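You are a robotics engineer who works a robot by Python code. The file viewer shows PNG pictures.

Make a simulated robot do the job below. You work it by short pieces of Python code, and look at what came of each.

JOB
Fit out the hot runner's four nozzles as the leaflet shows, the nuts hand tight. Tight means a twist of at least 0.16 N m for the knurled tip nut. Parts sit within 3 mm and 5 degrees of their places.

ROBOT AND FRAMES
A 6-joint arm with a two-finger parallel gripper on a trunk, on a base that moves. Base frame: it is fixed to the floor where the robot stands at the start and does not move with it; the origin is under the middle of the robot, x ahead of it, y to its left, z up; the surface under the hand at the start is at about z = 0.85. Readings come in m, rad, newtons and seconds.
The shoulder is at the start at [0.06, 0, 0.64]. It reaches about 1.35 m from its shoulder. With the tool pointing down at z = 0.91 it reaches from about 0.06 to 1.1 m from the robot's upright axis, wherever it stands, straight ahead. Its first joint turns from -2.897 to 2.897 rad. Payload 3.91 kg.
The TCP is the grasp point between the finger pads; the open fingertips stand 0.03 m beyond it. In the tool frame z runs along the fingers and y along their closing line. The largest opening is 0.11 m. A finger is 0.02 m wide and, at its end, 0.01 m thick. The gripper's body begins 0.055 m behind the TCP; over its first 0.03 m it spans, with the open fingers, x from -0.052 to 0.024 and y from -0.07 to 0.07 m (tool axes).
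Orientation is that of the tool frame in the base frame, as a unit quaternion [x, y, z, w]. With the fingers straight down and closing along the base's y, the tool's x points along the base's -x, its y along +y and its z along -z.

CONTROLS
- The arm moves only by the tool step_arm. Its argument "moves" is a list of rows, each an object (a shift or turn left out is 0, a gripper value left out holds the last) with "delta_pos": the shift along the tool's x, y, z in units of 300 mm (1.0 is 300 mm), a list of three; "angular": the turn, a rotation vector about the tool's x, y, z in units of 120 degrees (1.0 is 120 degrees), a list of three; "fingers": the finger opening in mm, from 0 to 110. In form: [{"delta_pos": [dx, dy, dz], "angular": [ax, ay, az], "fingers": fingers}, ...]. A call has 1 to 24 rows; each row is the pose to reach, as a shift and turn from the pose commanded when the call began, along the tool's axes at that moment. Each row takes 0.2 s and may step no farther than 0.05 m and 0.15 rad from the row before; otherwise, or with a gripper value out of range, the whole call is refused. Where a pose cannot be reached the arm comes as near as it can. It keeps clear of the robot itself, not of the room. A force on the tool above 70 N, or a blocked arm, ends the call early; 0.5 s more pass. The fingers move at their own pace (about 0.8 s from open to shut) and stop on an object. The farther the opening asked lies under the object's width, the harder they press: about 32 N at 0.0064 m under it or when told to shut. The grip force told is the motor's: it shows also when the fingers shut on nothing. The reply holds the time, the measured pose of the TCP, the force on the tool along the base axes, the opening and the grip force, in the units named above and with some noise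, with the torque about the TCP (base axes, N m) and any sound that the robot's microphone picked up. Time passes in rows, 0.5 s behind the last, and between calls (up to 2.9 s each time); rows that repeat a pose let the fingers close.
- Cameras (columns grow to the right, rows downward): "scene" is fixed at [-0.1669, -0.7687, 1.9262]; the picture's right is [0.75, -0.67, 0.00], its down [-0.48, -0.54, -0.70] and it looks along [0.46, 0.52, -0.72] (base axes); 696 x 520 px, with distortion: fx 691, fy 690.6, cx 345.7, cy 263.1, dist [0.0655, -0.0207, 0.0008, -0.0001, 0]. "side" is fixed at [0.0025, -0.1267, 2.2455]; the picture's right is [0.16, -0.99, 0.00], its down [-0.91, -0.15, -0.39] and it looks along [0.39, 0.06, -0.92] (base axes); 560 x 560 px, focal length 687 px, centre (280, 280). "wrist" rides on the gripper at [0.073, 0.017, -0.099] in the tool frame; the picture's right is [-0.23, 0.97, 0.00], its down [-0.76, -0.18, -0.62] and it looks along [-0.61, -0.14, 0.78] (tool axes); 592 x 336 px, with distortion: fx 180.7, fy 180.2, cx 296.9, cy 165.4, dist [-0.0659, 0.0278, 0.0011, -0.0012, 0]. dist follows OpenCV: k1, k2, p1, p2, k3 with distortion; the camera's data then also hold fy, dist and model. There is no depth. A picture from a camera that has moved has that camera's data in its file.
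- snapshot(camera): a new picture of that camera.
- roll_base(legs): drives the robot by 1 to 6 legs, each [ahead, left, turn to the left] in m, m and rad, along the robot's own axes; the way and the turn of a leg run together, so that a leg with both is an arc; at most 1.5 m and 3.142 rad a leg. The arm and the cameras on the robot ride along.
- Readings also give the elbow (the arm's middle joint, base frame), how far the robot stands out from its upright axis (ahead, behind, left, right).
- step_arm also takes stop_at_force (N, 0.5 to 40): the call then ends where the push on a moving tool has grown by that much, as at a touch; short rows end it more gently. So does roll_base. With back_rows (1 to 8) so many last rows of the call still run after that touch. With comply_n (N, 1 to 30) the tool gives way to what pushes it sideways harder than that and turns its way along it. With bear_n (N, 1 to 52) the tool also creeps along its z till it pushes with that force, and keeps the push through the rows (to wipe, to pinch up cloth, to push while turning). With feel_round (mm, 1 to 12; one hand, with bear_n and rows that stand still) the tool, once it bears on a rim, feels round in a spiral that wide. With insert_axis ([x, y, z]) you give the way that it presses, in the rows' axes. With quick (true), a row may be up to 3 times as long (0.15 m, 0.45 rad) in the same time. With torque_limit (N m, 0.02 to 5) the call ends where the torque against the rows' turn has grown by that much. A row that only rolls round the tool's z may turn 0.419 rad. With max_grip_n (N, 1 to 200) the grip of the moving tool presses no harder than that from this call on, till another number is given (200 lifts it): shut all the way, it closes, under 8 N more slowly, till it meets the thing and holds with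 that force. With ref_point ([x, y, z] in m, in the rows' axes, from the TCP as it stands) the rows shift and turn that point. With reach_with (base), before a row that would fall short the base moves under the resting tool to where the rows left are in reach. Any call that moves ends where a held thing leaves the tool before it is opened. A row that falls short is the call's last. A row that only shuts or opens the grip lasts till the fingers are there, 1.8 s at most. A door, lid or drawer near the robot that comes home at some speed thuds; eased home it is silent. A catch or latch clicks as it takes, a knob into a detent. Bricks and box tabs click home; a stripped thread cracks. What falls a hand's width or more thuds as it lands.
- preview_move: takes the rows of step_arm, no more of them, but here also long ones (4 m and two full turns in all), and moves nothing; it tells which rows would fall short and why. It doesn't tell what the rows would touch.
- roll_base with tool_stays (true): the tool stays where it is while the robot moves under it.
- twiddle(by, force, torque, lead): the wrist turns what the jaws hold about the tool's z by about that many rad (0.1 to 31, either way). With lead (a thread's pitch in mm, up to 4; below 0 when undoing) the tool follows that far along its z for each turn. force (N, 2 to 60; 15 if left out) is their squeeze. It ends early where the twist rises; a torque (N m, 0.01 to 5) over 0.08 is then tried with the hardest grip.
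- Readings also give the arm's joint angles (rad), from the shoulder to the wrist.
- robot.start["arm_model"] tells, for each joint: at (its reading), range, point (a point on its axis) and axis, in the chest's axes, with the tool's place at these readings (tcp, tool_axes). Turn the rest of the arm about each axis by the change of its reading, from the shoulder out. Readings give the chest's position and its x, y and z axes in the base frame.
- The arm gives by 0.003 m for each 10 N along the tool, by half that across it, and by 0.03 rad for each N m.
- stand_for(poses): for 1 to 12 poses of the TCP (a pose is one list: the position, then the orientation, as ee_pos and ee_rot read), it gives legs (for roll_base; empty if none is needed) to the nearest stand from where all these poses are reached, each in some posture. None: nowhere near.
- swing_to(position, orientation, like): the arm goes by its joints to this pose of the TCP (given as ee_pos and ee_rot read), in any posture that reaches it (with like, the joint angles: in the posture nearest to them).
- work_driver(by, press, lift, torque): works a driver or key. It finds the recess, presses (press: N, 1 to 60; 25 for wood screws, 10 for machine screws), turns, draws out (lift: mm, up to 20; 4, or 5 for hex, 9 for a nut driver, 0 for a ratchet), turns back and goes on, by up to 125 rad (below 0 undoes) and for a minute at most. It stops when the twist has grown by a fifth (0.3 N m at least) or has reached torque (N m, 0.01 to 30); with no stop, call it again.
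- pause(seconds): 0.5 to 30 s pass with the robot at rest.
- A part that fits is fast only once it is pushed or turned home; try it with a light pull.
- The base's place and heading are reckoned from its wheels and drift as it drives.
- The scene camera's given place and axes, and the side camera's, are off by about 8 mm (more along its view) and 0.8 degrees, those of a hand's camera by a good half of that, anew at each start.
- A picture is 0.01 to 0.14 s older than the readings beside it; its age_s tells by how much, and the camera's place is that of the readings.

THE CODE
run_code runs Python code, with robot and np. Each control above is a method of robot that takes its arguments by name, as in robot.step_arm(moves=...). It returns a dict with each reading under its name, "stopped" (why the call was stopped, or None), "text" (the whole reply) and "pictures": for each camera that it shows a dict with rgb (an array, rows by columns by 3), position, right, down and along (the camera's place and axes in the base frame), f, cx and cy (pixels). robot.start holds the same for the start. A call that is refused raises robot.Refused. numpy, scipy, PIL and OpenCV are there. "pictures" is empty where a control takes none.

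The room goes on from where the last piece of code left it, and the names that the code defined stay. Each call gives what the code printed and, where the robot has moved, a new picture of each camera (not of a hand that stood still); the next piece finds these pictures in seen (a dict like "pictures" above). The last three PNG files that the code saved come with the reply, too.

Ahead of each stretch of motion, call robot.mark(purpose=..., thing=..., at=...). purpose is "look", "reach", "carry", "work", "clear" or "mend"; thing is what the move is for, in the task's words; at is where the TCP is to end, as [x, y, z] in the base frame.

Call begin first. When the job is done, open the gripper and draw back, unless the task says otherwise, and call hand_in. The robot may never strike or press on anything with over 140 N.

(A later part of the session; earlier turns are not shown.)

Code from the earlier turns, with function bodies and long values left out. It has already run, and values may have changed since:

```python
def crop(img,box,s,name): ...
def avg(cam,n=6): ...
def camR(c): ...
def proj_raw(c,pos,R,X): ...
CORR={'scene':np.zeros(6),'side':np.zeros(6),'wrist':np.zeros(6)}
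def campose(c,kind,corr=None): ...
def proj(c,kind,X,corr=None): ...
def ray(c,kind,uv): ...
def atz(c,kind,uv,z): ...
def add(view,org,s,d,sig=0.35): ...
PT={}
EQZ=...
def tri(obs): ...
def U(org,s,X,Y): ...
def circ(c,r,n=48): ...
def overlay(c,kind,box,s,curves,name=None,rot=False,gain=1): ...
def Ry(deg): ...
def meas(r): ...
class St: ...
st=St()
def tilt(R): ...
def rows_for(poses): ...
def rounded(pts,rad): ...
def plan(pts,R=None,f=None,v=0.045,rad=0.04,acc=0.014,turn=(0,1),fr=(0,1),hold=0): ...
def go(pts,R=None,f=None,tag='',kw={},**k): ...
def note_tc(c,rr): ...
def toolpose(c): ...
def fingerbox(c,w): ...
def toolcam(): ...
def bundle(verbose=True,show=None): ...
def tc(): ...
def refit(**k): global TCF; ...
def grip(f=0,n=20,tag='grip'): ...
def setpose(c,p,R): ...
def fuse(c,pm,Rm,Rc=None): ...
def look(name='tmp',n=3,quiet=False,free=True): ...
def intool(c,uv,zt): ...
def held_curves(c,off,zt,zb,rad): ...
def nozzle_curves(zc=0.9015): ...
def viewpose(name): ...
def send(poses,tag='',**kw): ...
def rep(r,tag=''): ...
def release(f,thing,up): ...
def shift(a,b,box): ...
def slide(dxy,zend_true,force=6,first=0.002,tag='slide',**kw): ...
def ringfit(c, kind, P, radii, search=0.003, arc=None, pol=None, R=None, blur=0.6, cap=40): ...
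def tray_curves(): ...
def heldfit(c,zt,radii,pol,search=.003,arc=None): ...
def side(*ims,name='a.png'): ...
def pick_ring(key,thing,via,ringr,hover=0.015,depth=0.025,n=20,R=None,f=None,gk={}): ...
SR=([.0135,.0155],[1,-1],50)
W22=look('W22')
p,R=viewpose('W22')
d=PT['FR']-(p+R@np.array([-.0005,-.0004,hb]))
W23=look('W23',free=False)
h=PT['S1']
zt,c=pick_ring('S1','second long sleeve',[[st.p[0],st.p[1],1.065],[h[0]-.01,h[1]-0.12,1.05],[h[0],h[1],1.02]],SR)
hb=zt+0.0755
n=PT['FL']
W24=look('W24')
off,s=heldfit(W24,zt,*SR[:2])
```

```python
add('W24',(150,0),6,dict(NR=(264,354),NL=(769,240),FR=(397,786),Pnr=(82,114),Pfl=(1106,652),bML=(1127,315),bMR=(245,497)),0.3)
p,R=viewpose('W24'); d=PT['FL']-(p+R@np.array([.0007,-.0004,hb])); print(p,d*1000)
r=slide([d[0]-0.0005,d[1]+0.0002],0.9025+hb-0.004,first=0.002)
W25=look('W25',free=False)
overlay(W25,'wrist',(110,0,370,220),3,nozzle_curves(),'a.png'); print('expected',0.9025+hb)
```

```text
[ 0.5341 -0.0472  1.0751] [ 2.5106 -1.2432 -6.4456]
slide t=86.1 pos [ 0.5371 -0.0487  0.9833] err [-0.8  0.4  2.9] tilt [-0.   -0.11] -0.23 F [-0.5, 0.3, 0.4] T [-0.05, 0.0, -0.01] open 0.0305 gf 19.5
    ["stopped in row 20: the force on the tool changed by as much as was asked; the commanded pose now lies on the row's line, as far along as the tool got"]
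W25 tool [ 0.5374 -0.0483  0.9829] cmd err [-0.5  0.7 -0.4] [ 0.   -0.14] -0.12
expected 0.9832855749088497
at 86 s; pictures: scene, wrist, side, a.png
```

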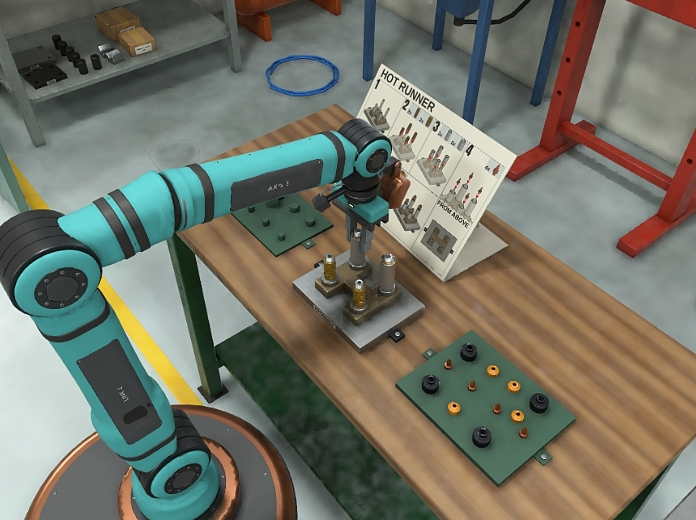

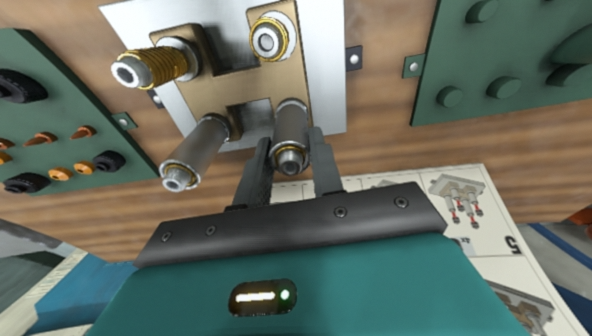

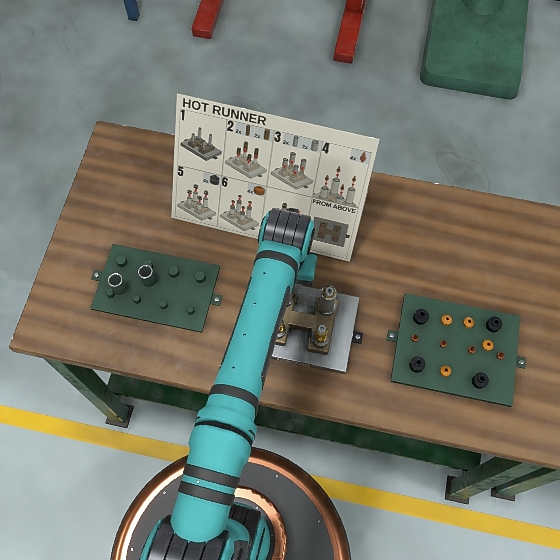

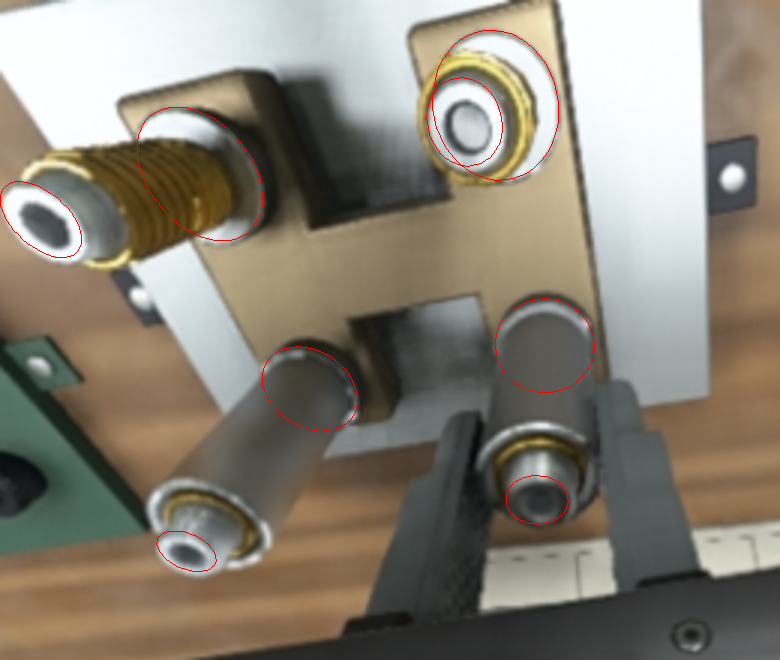

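```python
release(42,'long sleeve',1.04)
h=PT['S2']
zt,c=pick_ring('S2','short sleeve',[[st.p[0],st.p[1],1.06],[h[0],h[1]-0.12,1.03],[h[0],h[1],0.995]],SR)
print('zt',zt,heldfit(c,zt,*SR[:2]))
hb=zt+0.0505
n=PT['NL']
robot.mark(purpose='carry',thing='short sleeve',at=[n[0],n[1],0.9025+hb])
r=go([[st.p[0],st.p[1],1.0],[0.485,0.1,1.04],[n[0],n[1]+0.04,1.038],[n[0],n[1],n[2]+hb+0.007]],rad=0.06,hold=1)
W26=look('W26')
off,s=heldfit(W26,zt,*SR[:2]); print(off,s)
overlay(W26,'wrist',(165,35,365,220),6,nozzle_curves()+held_curves(W26,(0,-.0003),zt,hb,.0155),'a.png')
```

```text
open t=86.7 pos [ 0.5367 -0.0488  0.9832] err [-1.2  0.3 -0.1] tilt [-0.   -0.11] -0.23 F [0.5, 0.2, 0.6] T [-0.02, 0.0, 0.01] open 0.0417 gf 0.2
    ['mean force: [-0.2, -0.63, 0.14]']
 t=90.6 pos [0.5211 0.3173 0.9506] err [1.7 2.8 3.2] tilt [-0.   -0.11] -0.23 F [-0.5, 0.6, 0.2] T [0.03, 0.02, 0.01] open 0.0417 gf 0.0
pk tool [0.5211 0.3166 0.9505] cmd err [1.7 2.  3.1] [-0.03 -0.11] -0.07
seen-model [ 0.6791 -1.0174  0.    ] 97 to go [ -0.9857  -3.0421 -48.1118]
 t=91.9 pos [0.5183 0.3122 0.9066] err [-0.2  0.7  2.3] tilt [-0.   -0.11] -0.23 F [-1.0, 0.0, -0.5] T [0.03, -0.03, 0.03] open 0.0417 gf 0.0
grip t=92.7 pos [0.5186 0.312  0.9061] err [0.1 0.5 1.8] tilt [0.11 0.11] -0.11 F [-0.4, -0.8, 1.2] T [-0.04, 0.0, -0.02] open 0.0309 gf 19.0
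    ['mean force: [-0.17, -0.3, 0.6]']
gr tool [0.5193 0.312  0.9063] cmd err [0.9 0.5 2. ] [0.06 0.02] -0.03
zt 0.0038990556595981385 (array([-0.0002, -0.0006,  0.0039]), np.float64(66.16848045522212))
 t=96.3 pos [ 0.4639 -0.0444  1.0267] err [-0.4  0.   2. ] tilt [0.11 0.11] -0.11 F [-1.4, -0.1, -1.2] T [-0.02, -0.04, 0.0] open 0.0309 gf 18.3
W26 tool [ 0.4631 -0.0441  1.0264] cmd err [-1.2  0.4  1.7] [0.04 0.08] -0.04
[-0.0003 -0.0013  0.0039] 47.59816307149124
at 96 s; pictures: scene, wrist, side, a.png
```

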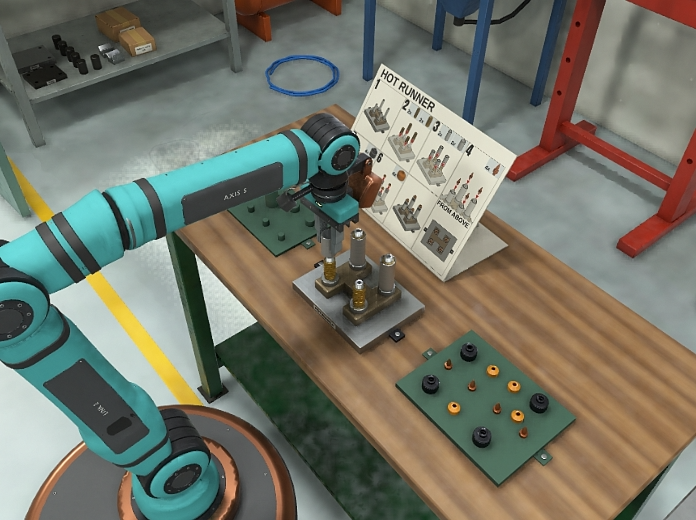

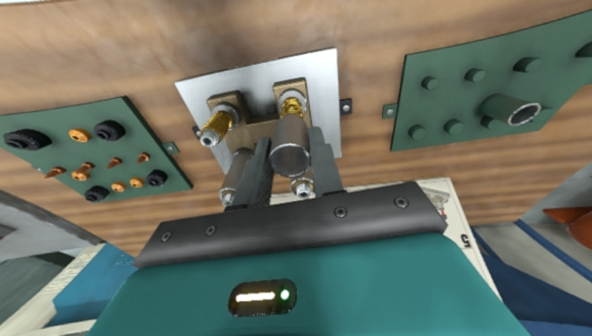

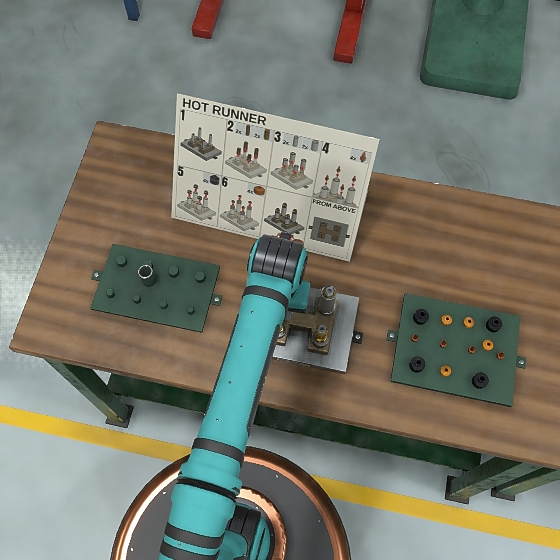

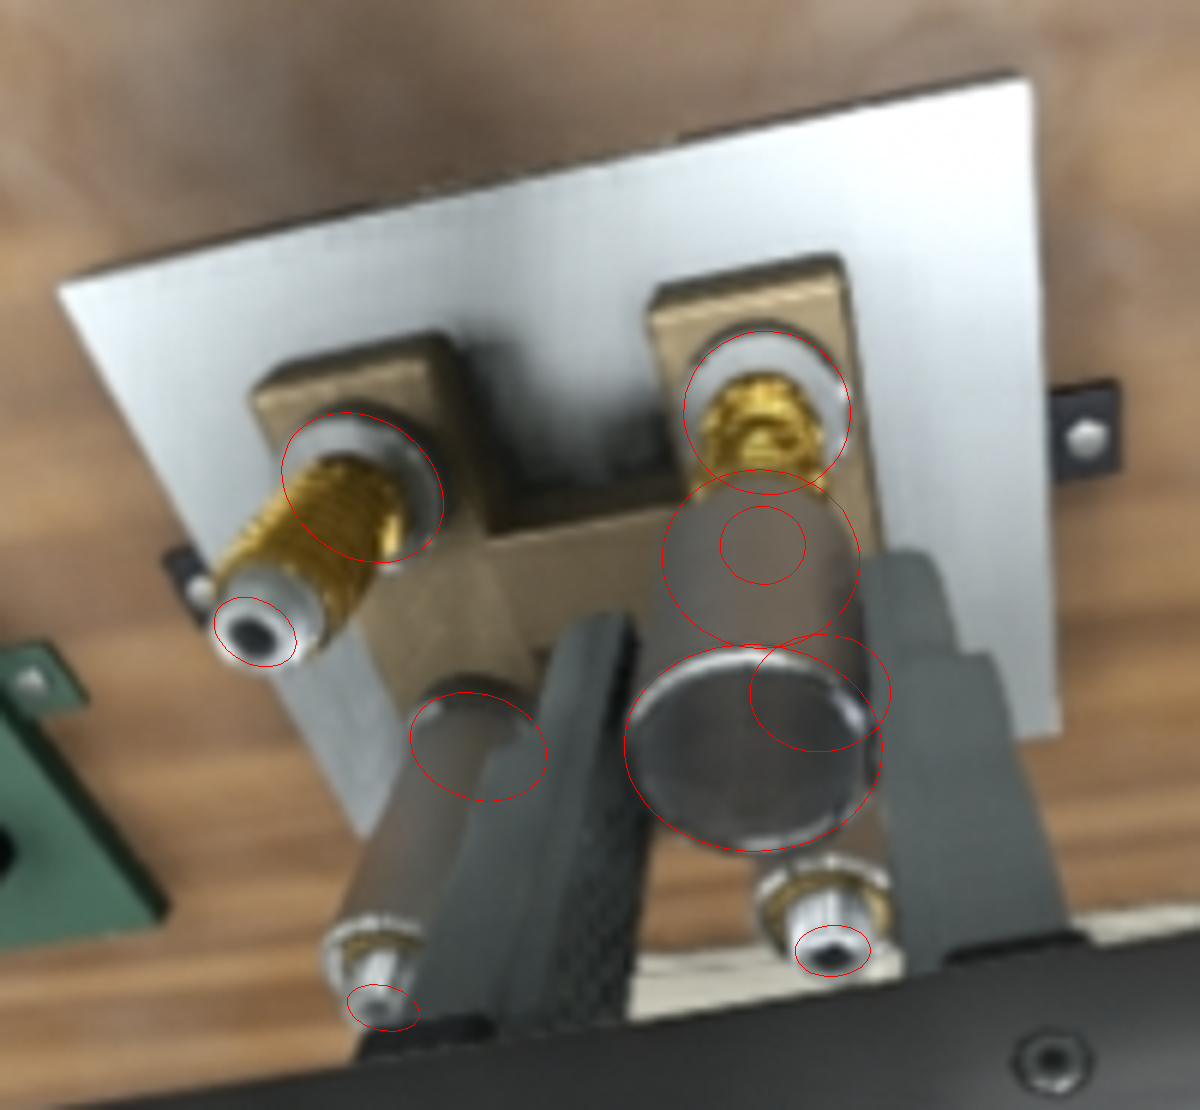

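```python
add('W26',(165,35),6,dict(NR=(251,636),FL=(830,954),Pnr=(57,288),Pnl=(1033,79),Pfl=(1061,734),bML=(1086,437)),0.3)
p,R=viewpose('W26'); d=PT['NL']-(p+R@np.array([-.0003,-.0004,hb])); print(p,d*1000)
r=slide([d[0]-0.0002,d[1]],0.9025+hb-0.004,first=0.002)
W27=look('W27',free=False); print('expected',0.9025+hb)
overlay(W27,'wrist',(150,40,370,240),3,nozzle_curves(),'b.png')
assert st.tp[2]<0.9025+hb+0.002
release(42,'short sleeve',1.02)
h=PT['S3']
zt,c=pick_ring('S3','second short sleeve',[[st.p[0],st.p[1],1.035],[h[0]-.03,h[1]-0.12,1.03],[h[0],h[1],0.995]],SR)
print('zt',zt,heldfit(c,zt,*SR[:2]))
hb=zt+0.0505
n=PT['NR']
robot.mark(purpose='carry',thing='second short sleeve',at=[n[0],n[1],0.9025+hb])
r=go([[st.p[0],st.p[1],1.0],[0.47,0.04,1.045],[n[0],n[1]+0.04,1.04],[n[0],n[1],n[2]+hb+0.007]],rad=0.06,hold=1)
W28=look('W28')
off,s=heldfit(W28,zt,*SR[:2]); print(off,s)
overlay(W28,'wrist',(225,35,425,220),6,nozzle_curves()+held_curves(W28,(0,-.0003),zt,hb,.0155),'a.png')
```

```text
[ 0.4632 -0.0438  1.0257] [ 0.7626 -0.2888 -7.9694]
slide t=100.4 pos [ 0.4653 -0.0439  0.9551] err [0.4 0.8 3.9] tilt [0.11 0.11] -0.11 F [1.1, -0.1, 0.7] T [-0.03, 0.02, 0.03] open 0.0309 gf 18.4
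    ["stopped in row 16: the force on the tool changed by as much as was asked; the commanded pose now lies on the row's line, as far along as the tool got"]
W27 tool [ 0.4652 -0.0438  0.9556] cmd err [0.3 0.9 0.5] [0.11 0.09] -0.04
expected 0.9568990556595981
open t=101.0 pos [ 0.4654 -0.0434  0.955 ] err [ 0.5  1.3 -0.1] tilt [0.   0.11] -0.11 F [0.3, 0.0, 0.7] T [0.01, 0.0, -0.01] open 0.0416 gf 0.1
    ['mean force: [0.46, -0.22, -0.14]']
 t=104.6 pos [0.5484 0.2529 0.9466] err [ 0.2 -2.4 -0.7] tilt [0.   0.11] -0.11 F [0.2, 0.1, 0.7] T [0.02, 0.05, -0.02] open 0.0416 gf 0.0
pk tool [0.5487 0.2537 0.9463] cmd err [ 0.4 -1.6 -0.9] [0.01 0.05] -0.01
seen-model [ 0.255  -1.0883  0.    ] 102 to go [ -0.166    0.5571 -44.0607]
 t=105.8 pos [0.5493 0.2553 0.9065] err [ 1.2 -0.6 -1.7] tilt [0.   0.11] -0.11 F [-0.1, -0.1, 0.1] T [0.0, 0.01, 0.0] open 0.0416 gf 0.0
grip t=106.7 pos [0.5471 0.2555 0.907 ] err [-1.  -0.4 -1.2] tilt [0. 0.] -0.0 F [0.1, -0.2, -0.9] T [0.0, 0.0, -0.01] open 0.0307 gf 18.3
    ['mean force: [-0.13, -0.16, 0.47]']
gr tool [0.5479 0.2557 0.9074] cmd err [-0.2 -0.2 -0.8] [-0.04 -0.02] 0.0
zt 0.005093317705316847 (array([ 0.0003, -0.0001,  0.0051]), np.float64(59.70939554787374))
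 t=110.4 pos [ 0.4592 -0.1333  1.0245] err [ 0.4  1.4 -1.2] tilt [0.   0.11] -0.0 F [-0.2, -0.9, -1.1] T [-0.05, 0.01, 0.03] open 0.0307 gf 18.1
W28 tool [ 0.4588 -0.1335  1.0239] cmd err [-0.1  1.2 -1.8] [-0.02  0.02] -0.02
[ 0.0005 -0.001   0.0051] 31.369638528782545
at 110 s; pictures: scene, wrist, side, b.png, a.png
```

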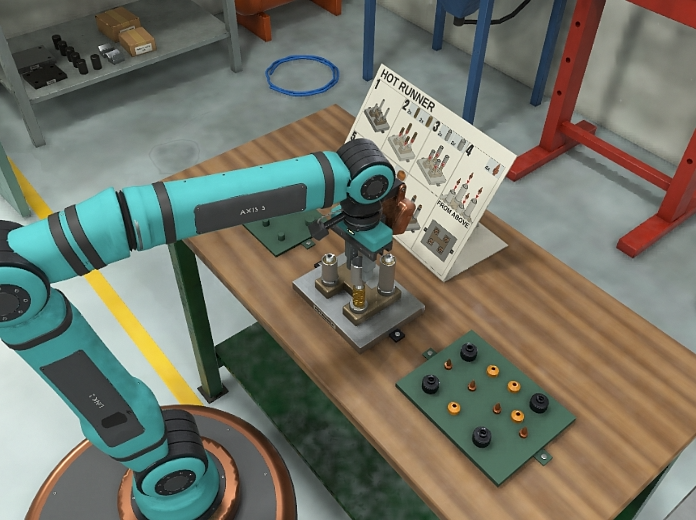

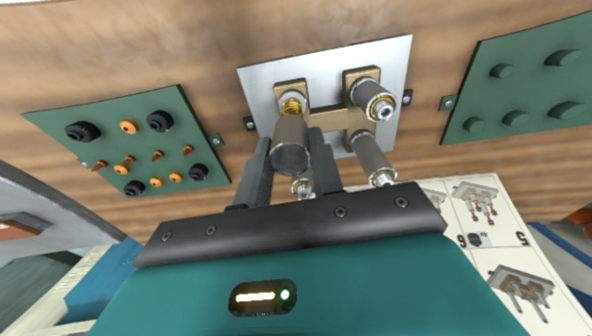

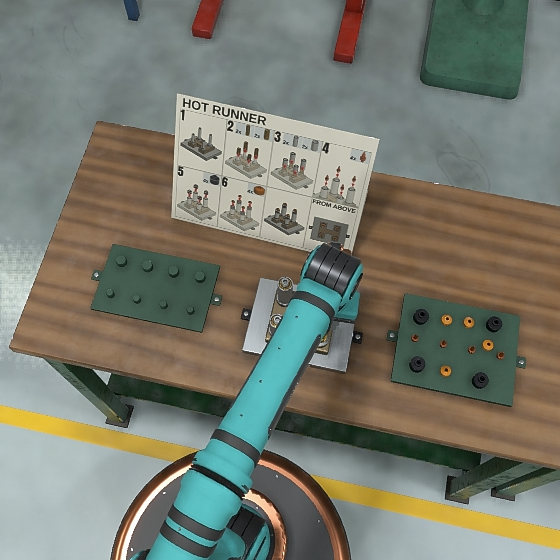

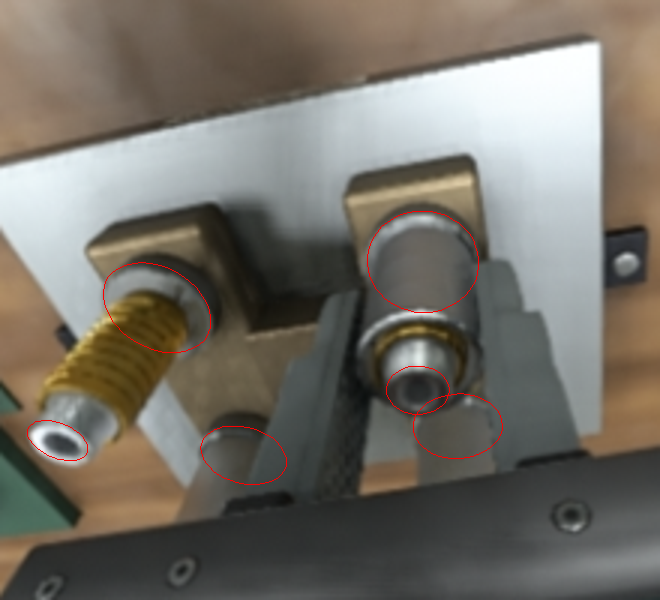

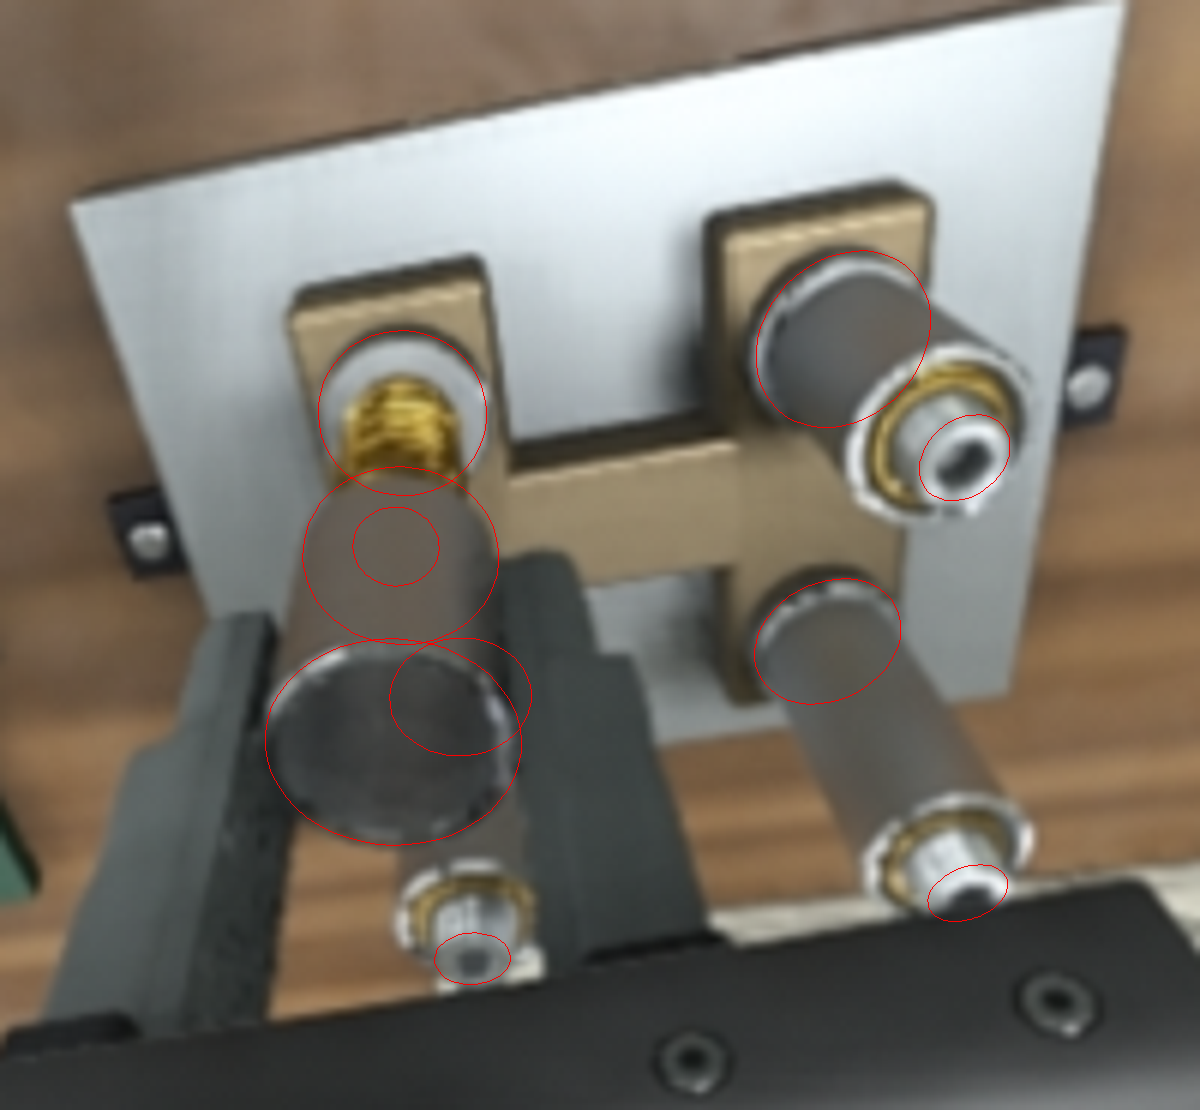

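```python
add('W28',(225,35),6,dict(NL=(961,460),FR=(471,962),Pnr=(69,204),Pnl=(1127,2),Pfl=(1009,692),bML=(1088,386),bMR=(149,541)),0.3)
p,R=viewpose('W28'); d=PT['NR']-(p+R@np.array([.0002,-.0003,hb])); print(p,d*1000)
r=slide([d[0]+0.0003,d[1]+0.0002],0.9025+hb-0.004,first=0.002)
W29=look('W29',free=False); print('expected',0.9025+hb)
overlay(W29,'wrist',(210,30,470,240),3,nozzle_curves(),'b.png')
crop(W23['rgb'],(0,10,220,200),7,'a.png')
crop(W29['rgb'],(0,90,230,235),7,'c.png')
```

```text
[ 0.4581 -0.1334  1.0242] [ 1.0457 -0.9815 -5.4594]
slide t=113.8 pos [ 0.461  -0.1341  0.956 ] err [0.8 1.4 0.1] tilt [0. 0.] -0.0 F [-0.7, 0.2, 1.8] T [-0.06, 0.02, 0.01] open 0.0307 gf 18.6
W29 tool [ 0.4608 -0.1341  0.9561] cmd err [0.6 1.4 0.2] [-0.03 -0.05] 0.0
expected 0.9580933177053168
at 114 s; pictures: scene, wrist, side, b.png, a.png, c.png
```

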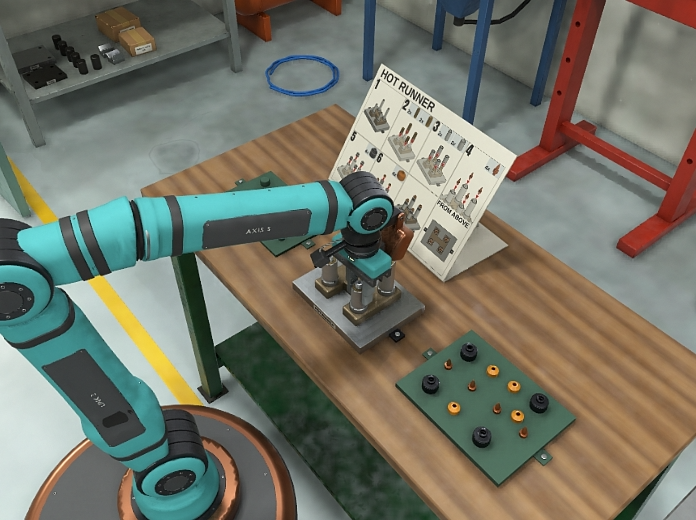

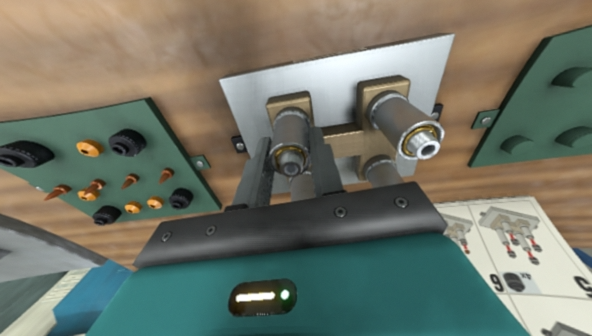

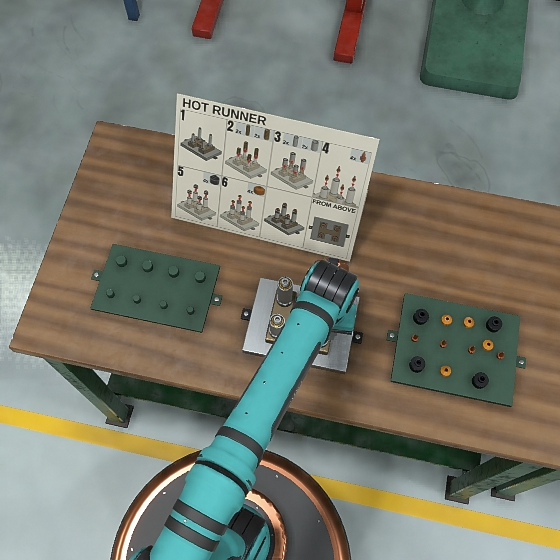

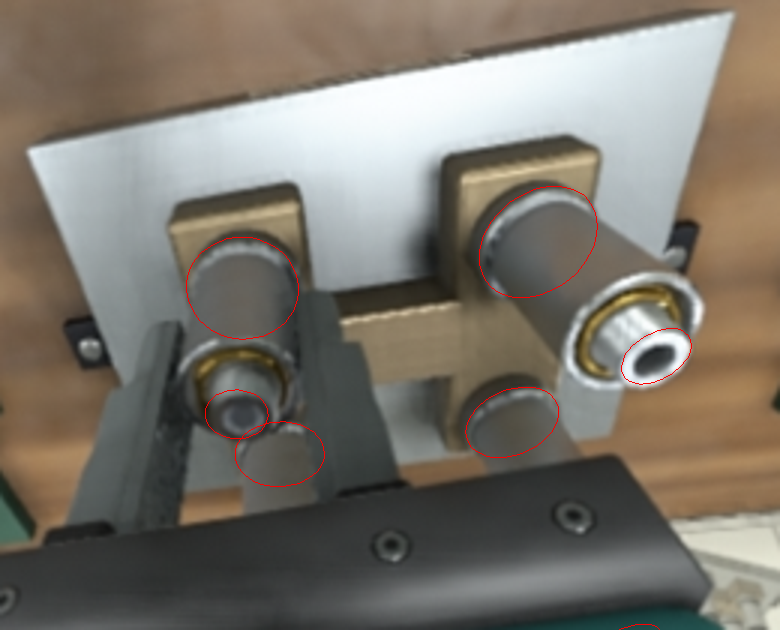

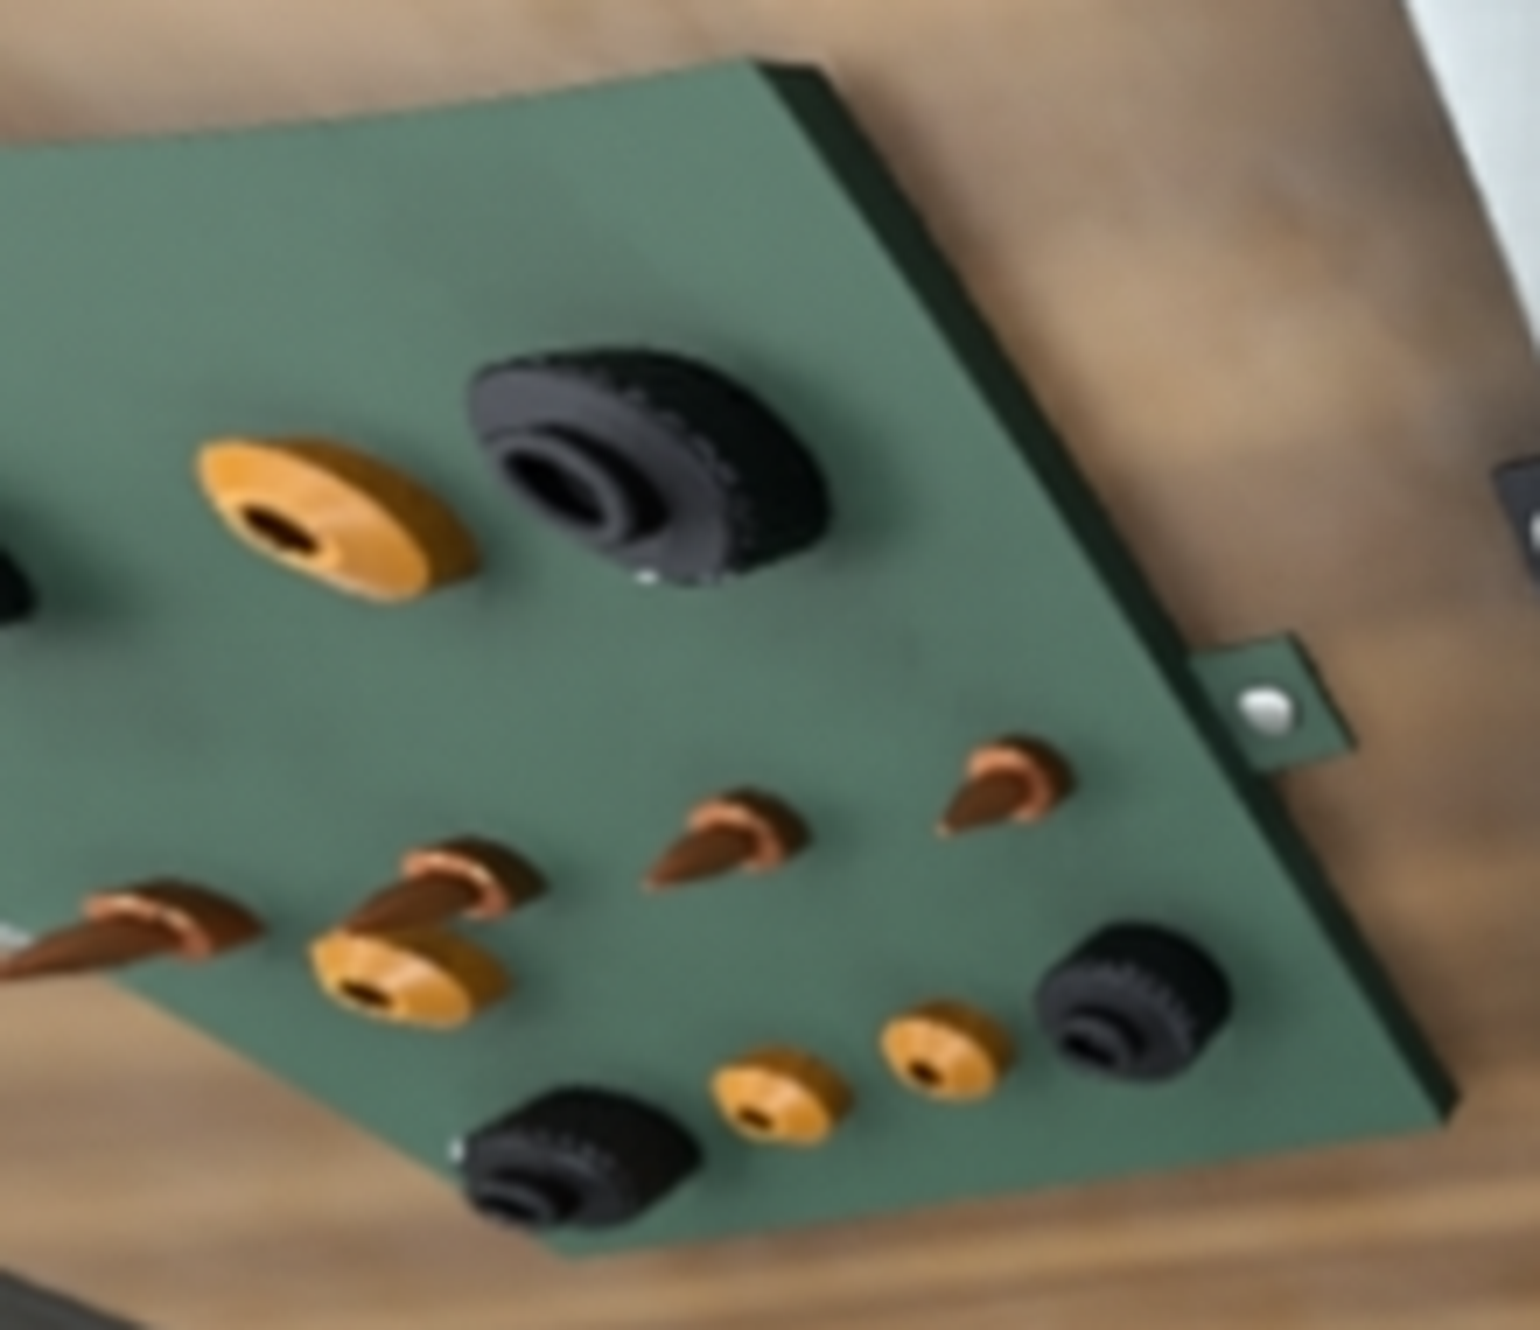

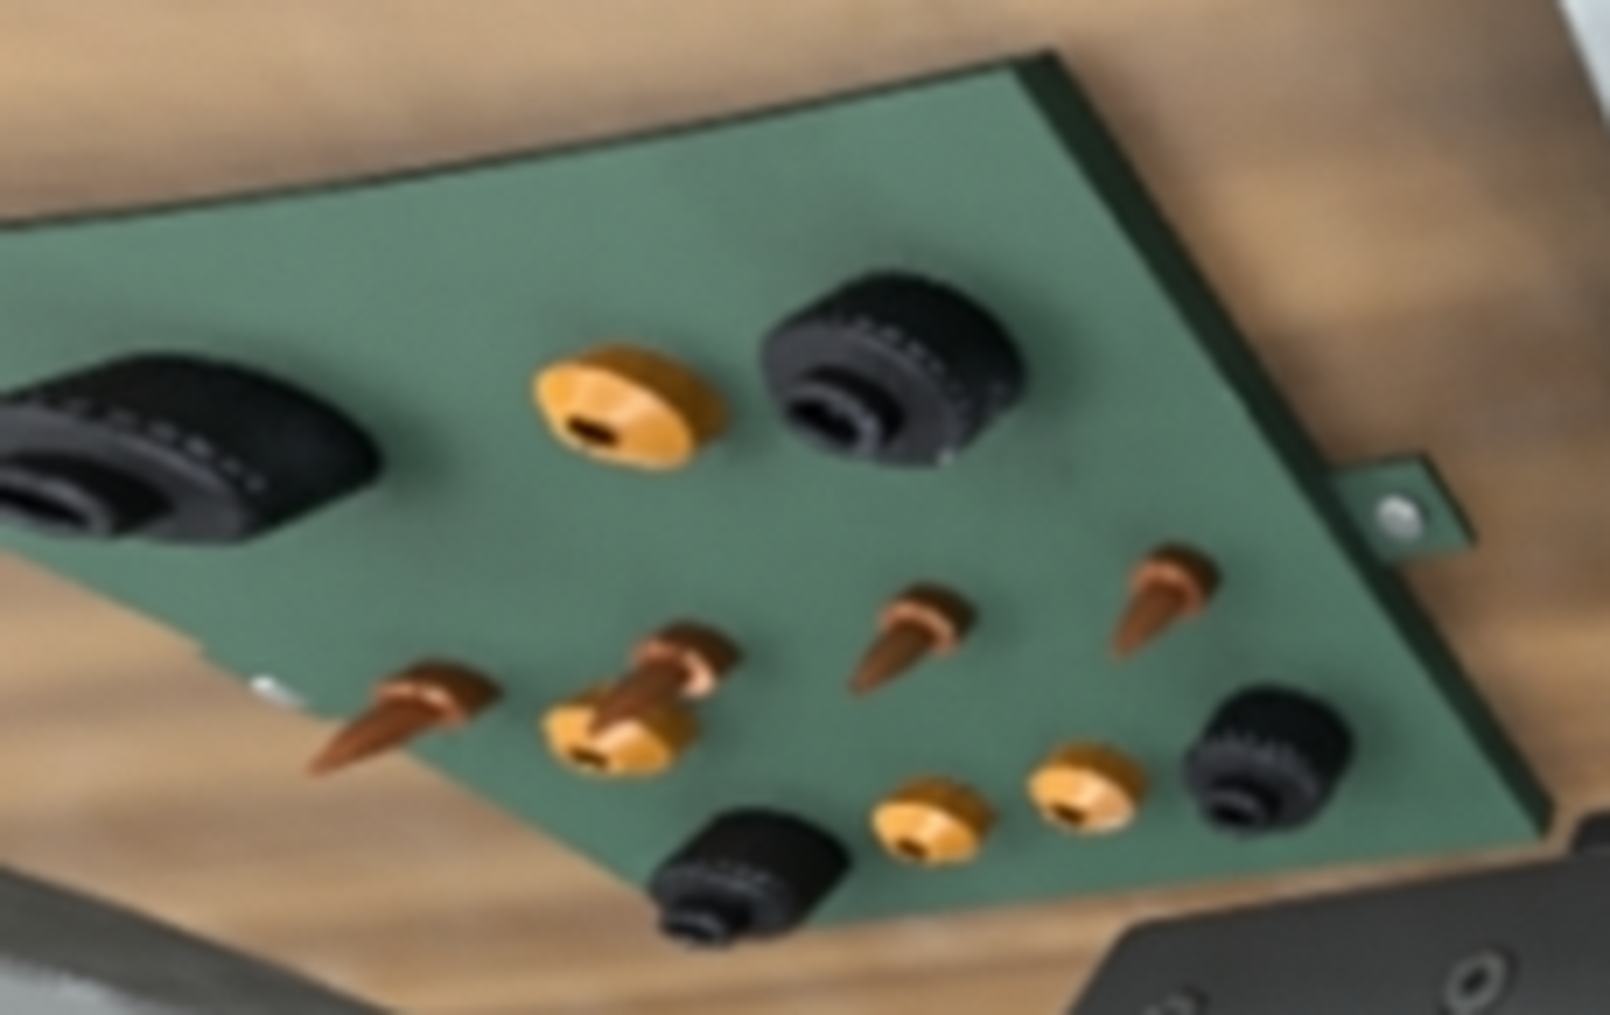

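```python
add('W23',(0,10),7,dict(T1=(942,830),T2=(648,884),T3=(345,931),N2=(556,484),C4=(280,528),C3=(364,993),C1=(924,1070),C2=(755,1115),N1=(1088,1043),N3=(507,1205),bRL=(1268,710),Rnl=(750,60),Rfl=(1444,1124),Rfr=(572,1260)),0.5)
add('W23',(210,0),3,dict(NR=(167,138),NL=(672,35),FL=(644,455),FR=(237,510),bML=(681,136),bMR=(40,258)),0.45)
add('W29',(0,90),7,dict(T1=(1120,655),T2=(856,690),T3=(594,730),T4=(311,771),N2=(825,419),C4=(592,430),C1=(1067,813),C2=(909,845),N1=(1236,801),N3=(698,926),bRL=(1402,517),Rnl=(1012,68),Rfl=(1540,842)),0.5)
add('W29',(210,30),3,dict(NL=(655,360),NR=(240,417),Pnr=(27,150),Pnl=(735,14),bMR=(89,348)),0.45)
add('S0',(415,335),12,dict(T1=(413,285),T2=(702,535),T3=(1005,810)),0.5); add('S0',(385,320),6,dict(T4=(842,641)),0.5)
EQZ.append(['T1','T2','T3','T4'])
import time; t0=time.time()
bundle(verbose=False); print(time.time()-t0,CORR['wrist'])
for k in['FL','FR','NL','NR','T1','T2','T3','T4','N1','N2','N3','N4','C1','C2','C3','C4','Rnl','Lnr']: print(k,PT[k])
zt0=PT['Rnl'][2]
def ring(k,r,z): return circ([PT[k][0],PT[k][1],z],r)
def rt_curves():
    cs=[]
    for k in['T1','T2','T3','T4']: cs+=[ring(k,.0075,zt0),ring(k,.0075,zt0+.006),PT[k][None]]
    for k in['N1','N2','N3','N4']: cs+=[ring(k,.0175,zt0),ring(k,.0175,zt0+.02),ring(k,.008,PT[k][2])]
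    for k in['C1','C2','C3','C4']: cs+=[ring(k,.0125,zt0),ring(k,.0125,zt0+.008),ring(k,.004,PT[k][2])]
    return cs
overlay(W29,'wrist',(40,115,200,230),9,rt_curves(),'a.png',gain=1.3)
```

```text
15.906646013259888 [ 0.0047 -0.0016 -0.0033  0.0028  0.002   0.0054]
FL [ 0.536  -0.0489  0.9881]
FR [ 0.5312 -0.1384  0.9879]
NL [ 0.4645 -0.0444  0.9634]
NR [ 0.4592 -0.1345  0.9632]
T1 [ 0.5039 -0.332   0.8843]
T2 [ 0.5003 -0.3917  0.8843]
T3 [ 0.4969 -0.4515  0.8843]
T4 [ 0.4929 -0.5118  0.8843]
N1 [ 0.5498 -0.3394  0.8848]
N2 [ 0.4445 -0.3411  0.8849]
N3 [ 0.5577 -0.4947  0.8847]
N4 [ 0.4304 -0.4716  0.8849]
C1 [ 0.5542 -0.3957  0.8716]
C2 [ 0.5557 -0.4426  0.8717]
C3 [ 0.5112 -0.4847  0.8717]
C4 [ 0.4417 -0.4006  0.8716]
Rnl [ 0.4063 -0.2926  0.8568]
Lnr [0.4501 0.1176 0.8538]
at 114 s; pictures: a.png
```

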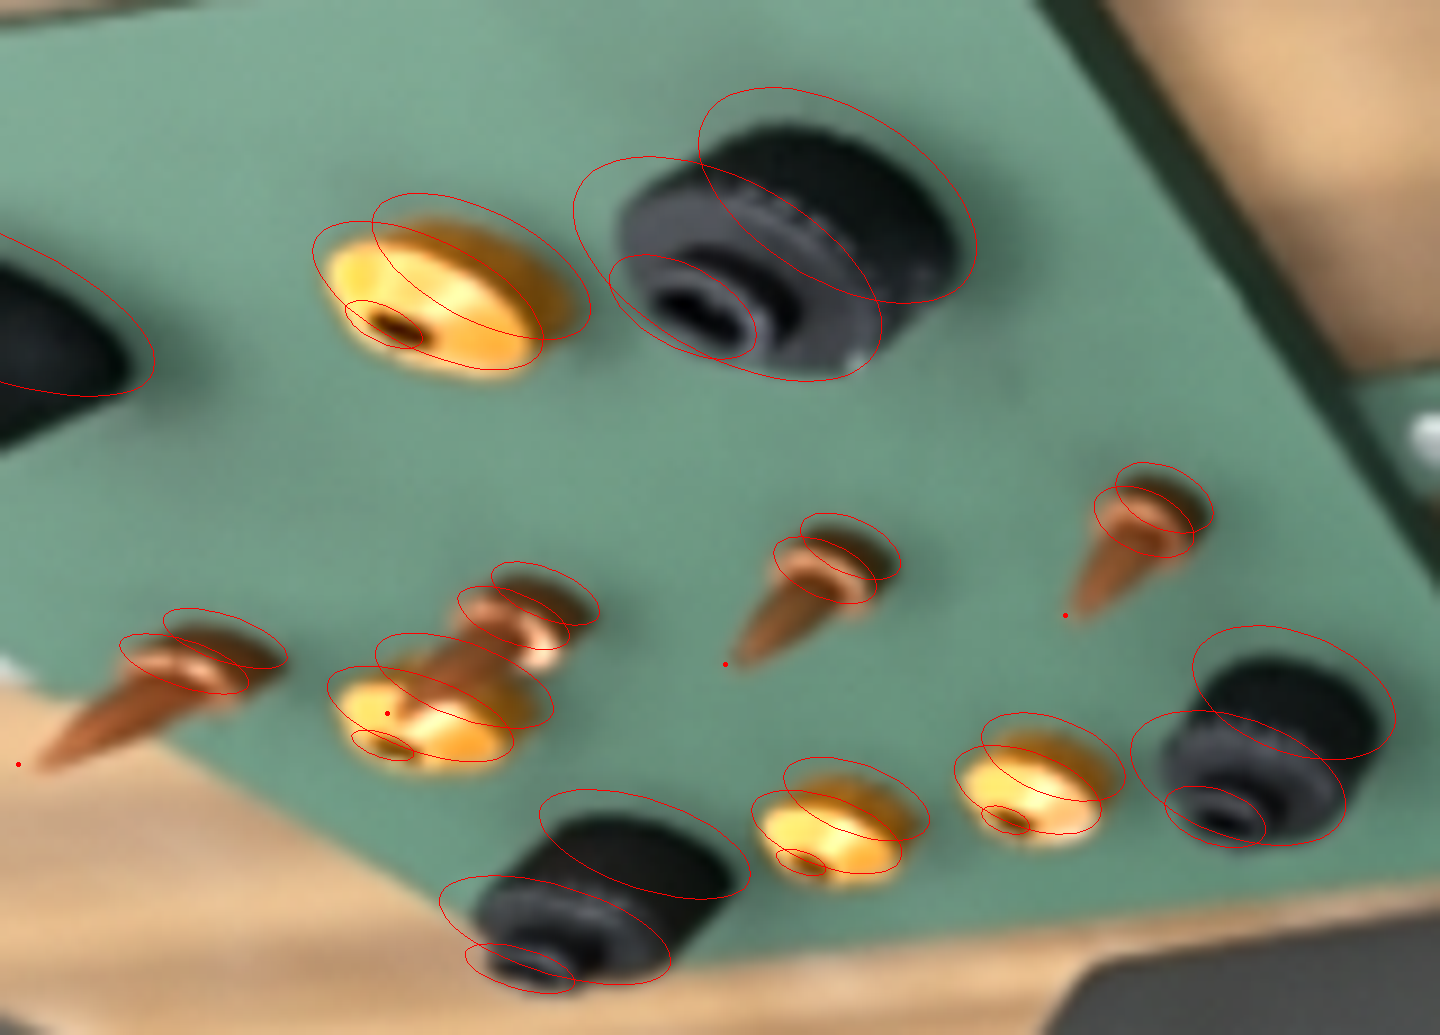

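```python
release(42,'short sleeve',1.02)
ZT=0.8568
h=PT['T1']
robot.mark(purpose='reach',thing='first tip',at=[h[0],h[1],ZT+0.031])
ps=plan([[st.p[0],st.p[1],1.035],[h[0]-0.01,h[1]+0.06,1.02],[h[0],h[1],0.975],[h[0],h[1],ZT+0.03+0.018]],f=26,fr=(.35,1),rad=0.04)
r=send(ps)
W30=look('W30')
def ring(k,r,z): return circ([PT[k][0],PT[k][1],z],r)
def rt_curves(ks=None):
    cs=[]
    for k in ks or ['T1','T2','T3','T4','N1','N2','N3','N4','C1','C2','C3','C4']:
        if k[0]=='T': cs+=[ring(k,.007,ZT),ring(k,.007,ZT+.006),PT[k][None]]
        if k[0]=='N': cs+=[ring(k,.015,ZT),ring(k,.015,ZT+.02),ring(k,.0075,PT[k][2])]
        if k[0]=='C': cs+=[ring(k,.0112,ZT),ring(k,.0112,ZT+.009),ring(k,.003,PT[k][2])]
    return cs
overlay(W30,'wrist',(180,10,370,200),7,rt_curves(),'a.png',gain=1.2)
```

```text
open t=114.5 pos [ 0.4591 -0.1339  0.9558] err [-1.1  1.6 -0.1] tilt [0. 0.] -0.0 F [0.2, 0.2, -0.3] T [-0.04, -0.01, 0.01] open 0.0426 gf 0.0
    ['mean force: [-0.42, -0.3, 1.03]']
 t=117.7 pos [ 0.5042 -0.3312  0.9032] err [ 0.3  0.8 -1.6] tilt [0.   0.23] -0.11 F [-0.1, -0.5, 0.2] T [0.01, 0.0, 0.01] open 0.0261 gf 0.1
W30 tool [ 0.5043 -0.3312  0.9032] cmd err [ 0.4  0.9 -1.6] [0.02 0.13] -0.05
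at 118 s; pictures: scene, wrist, side, a.png
```

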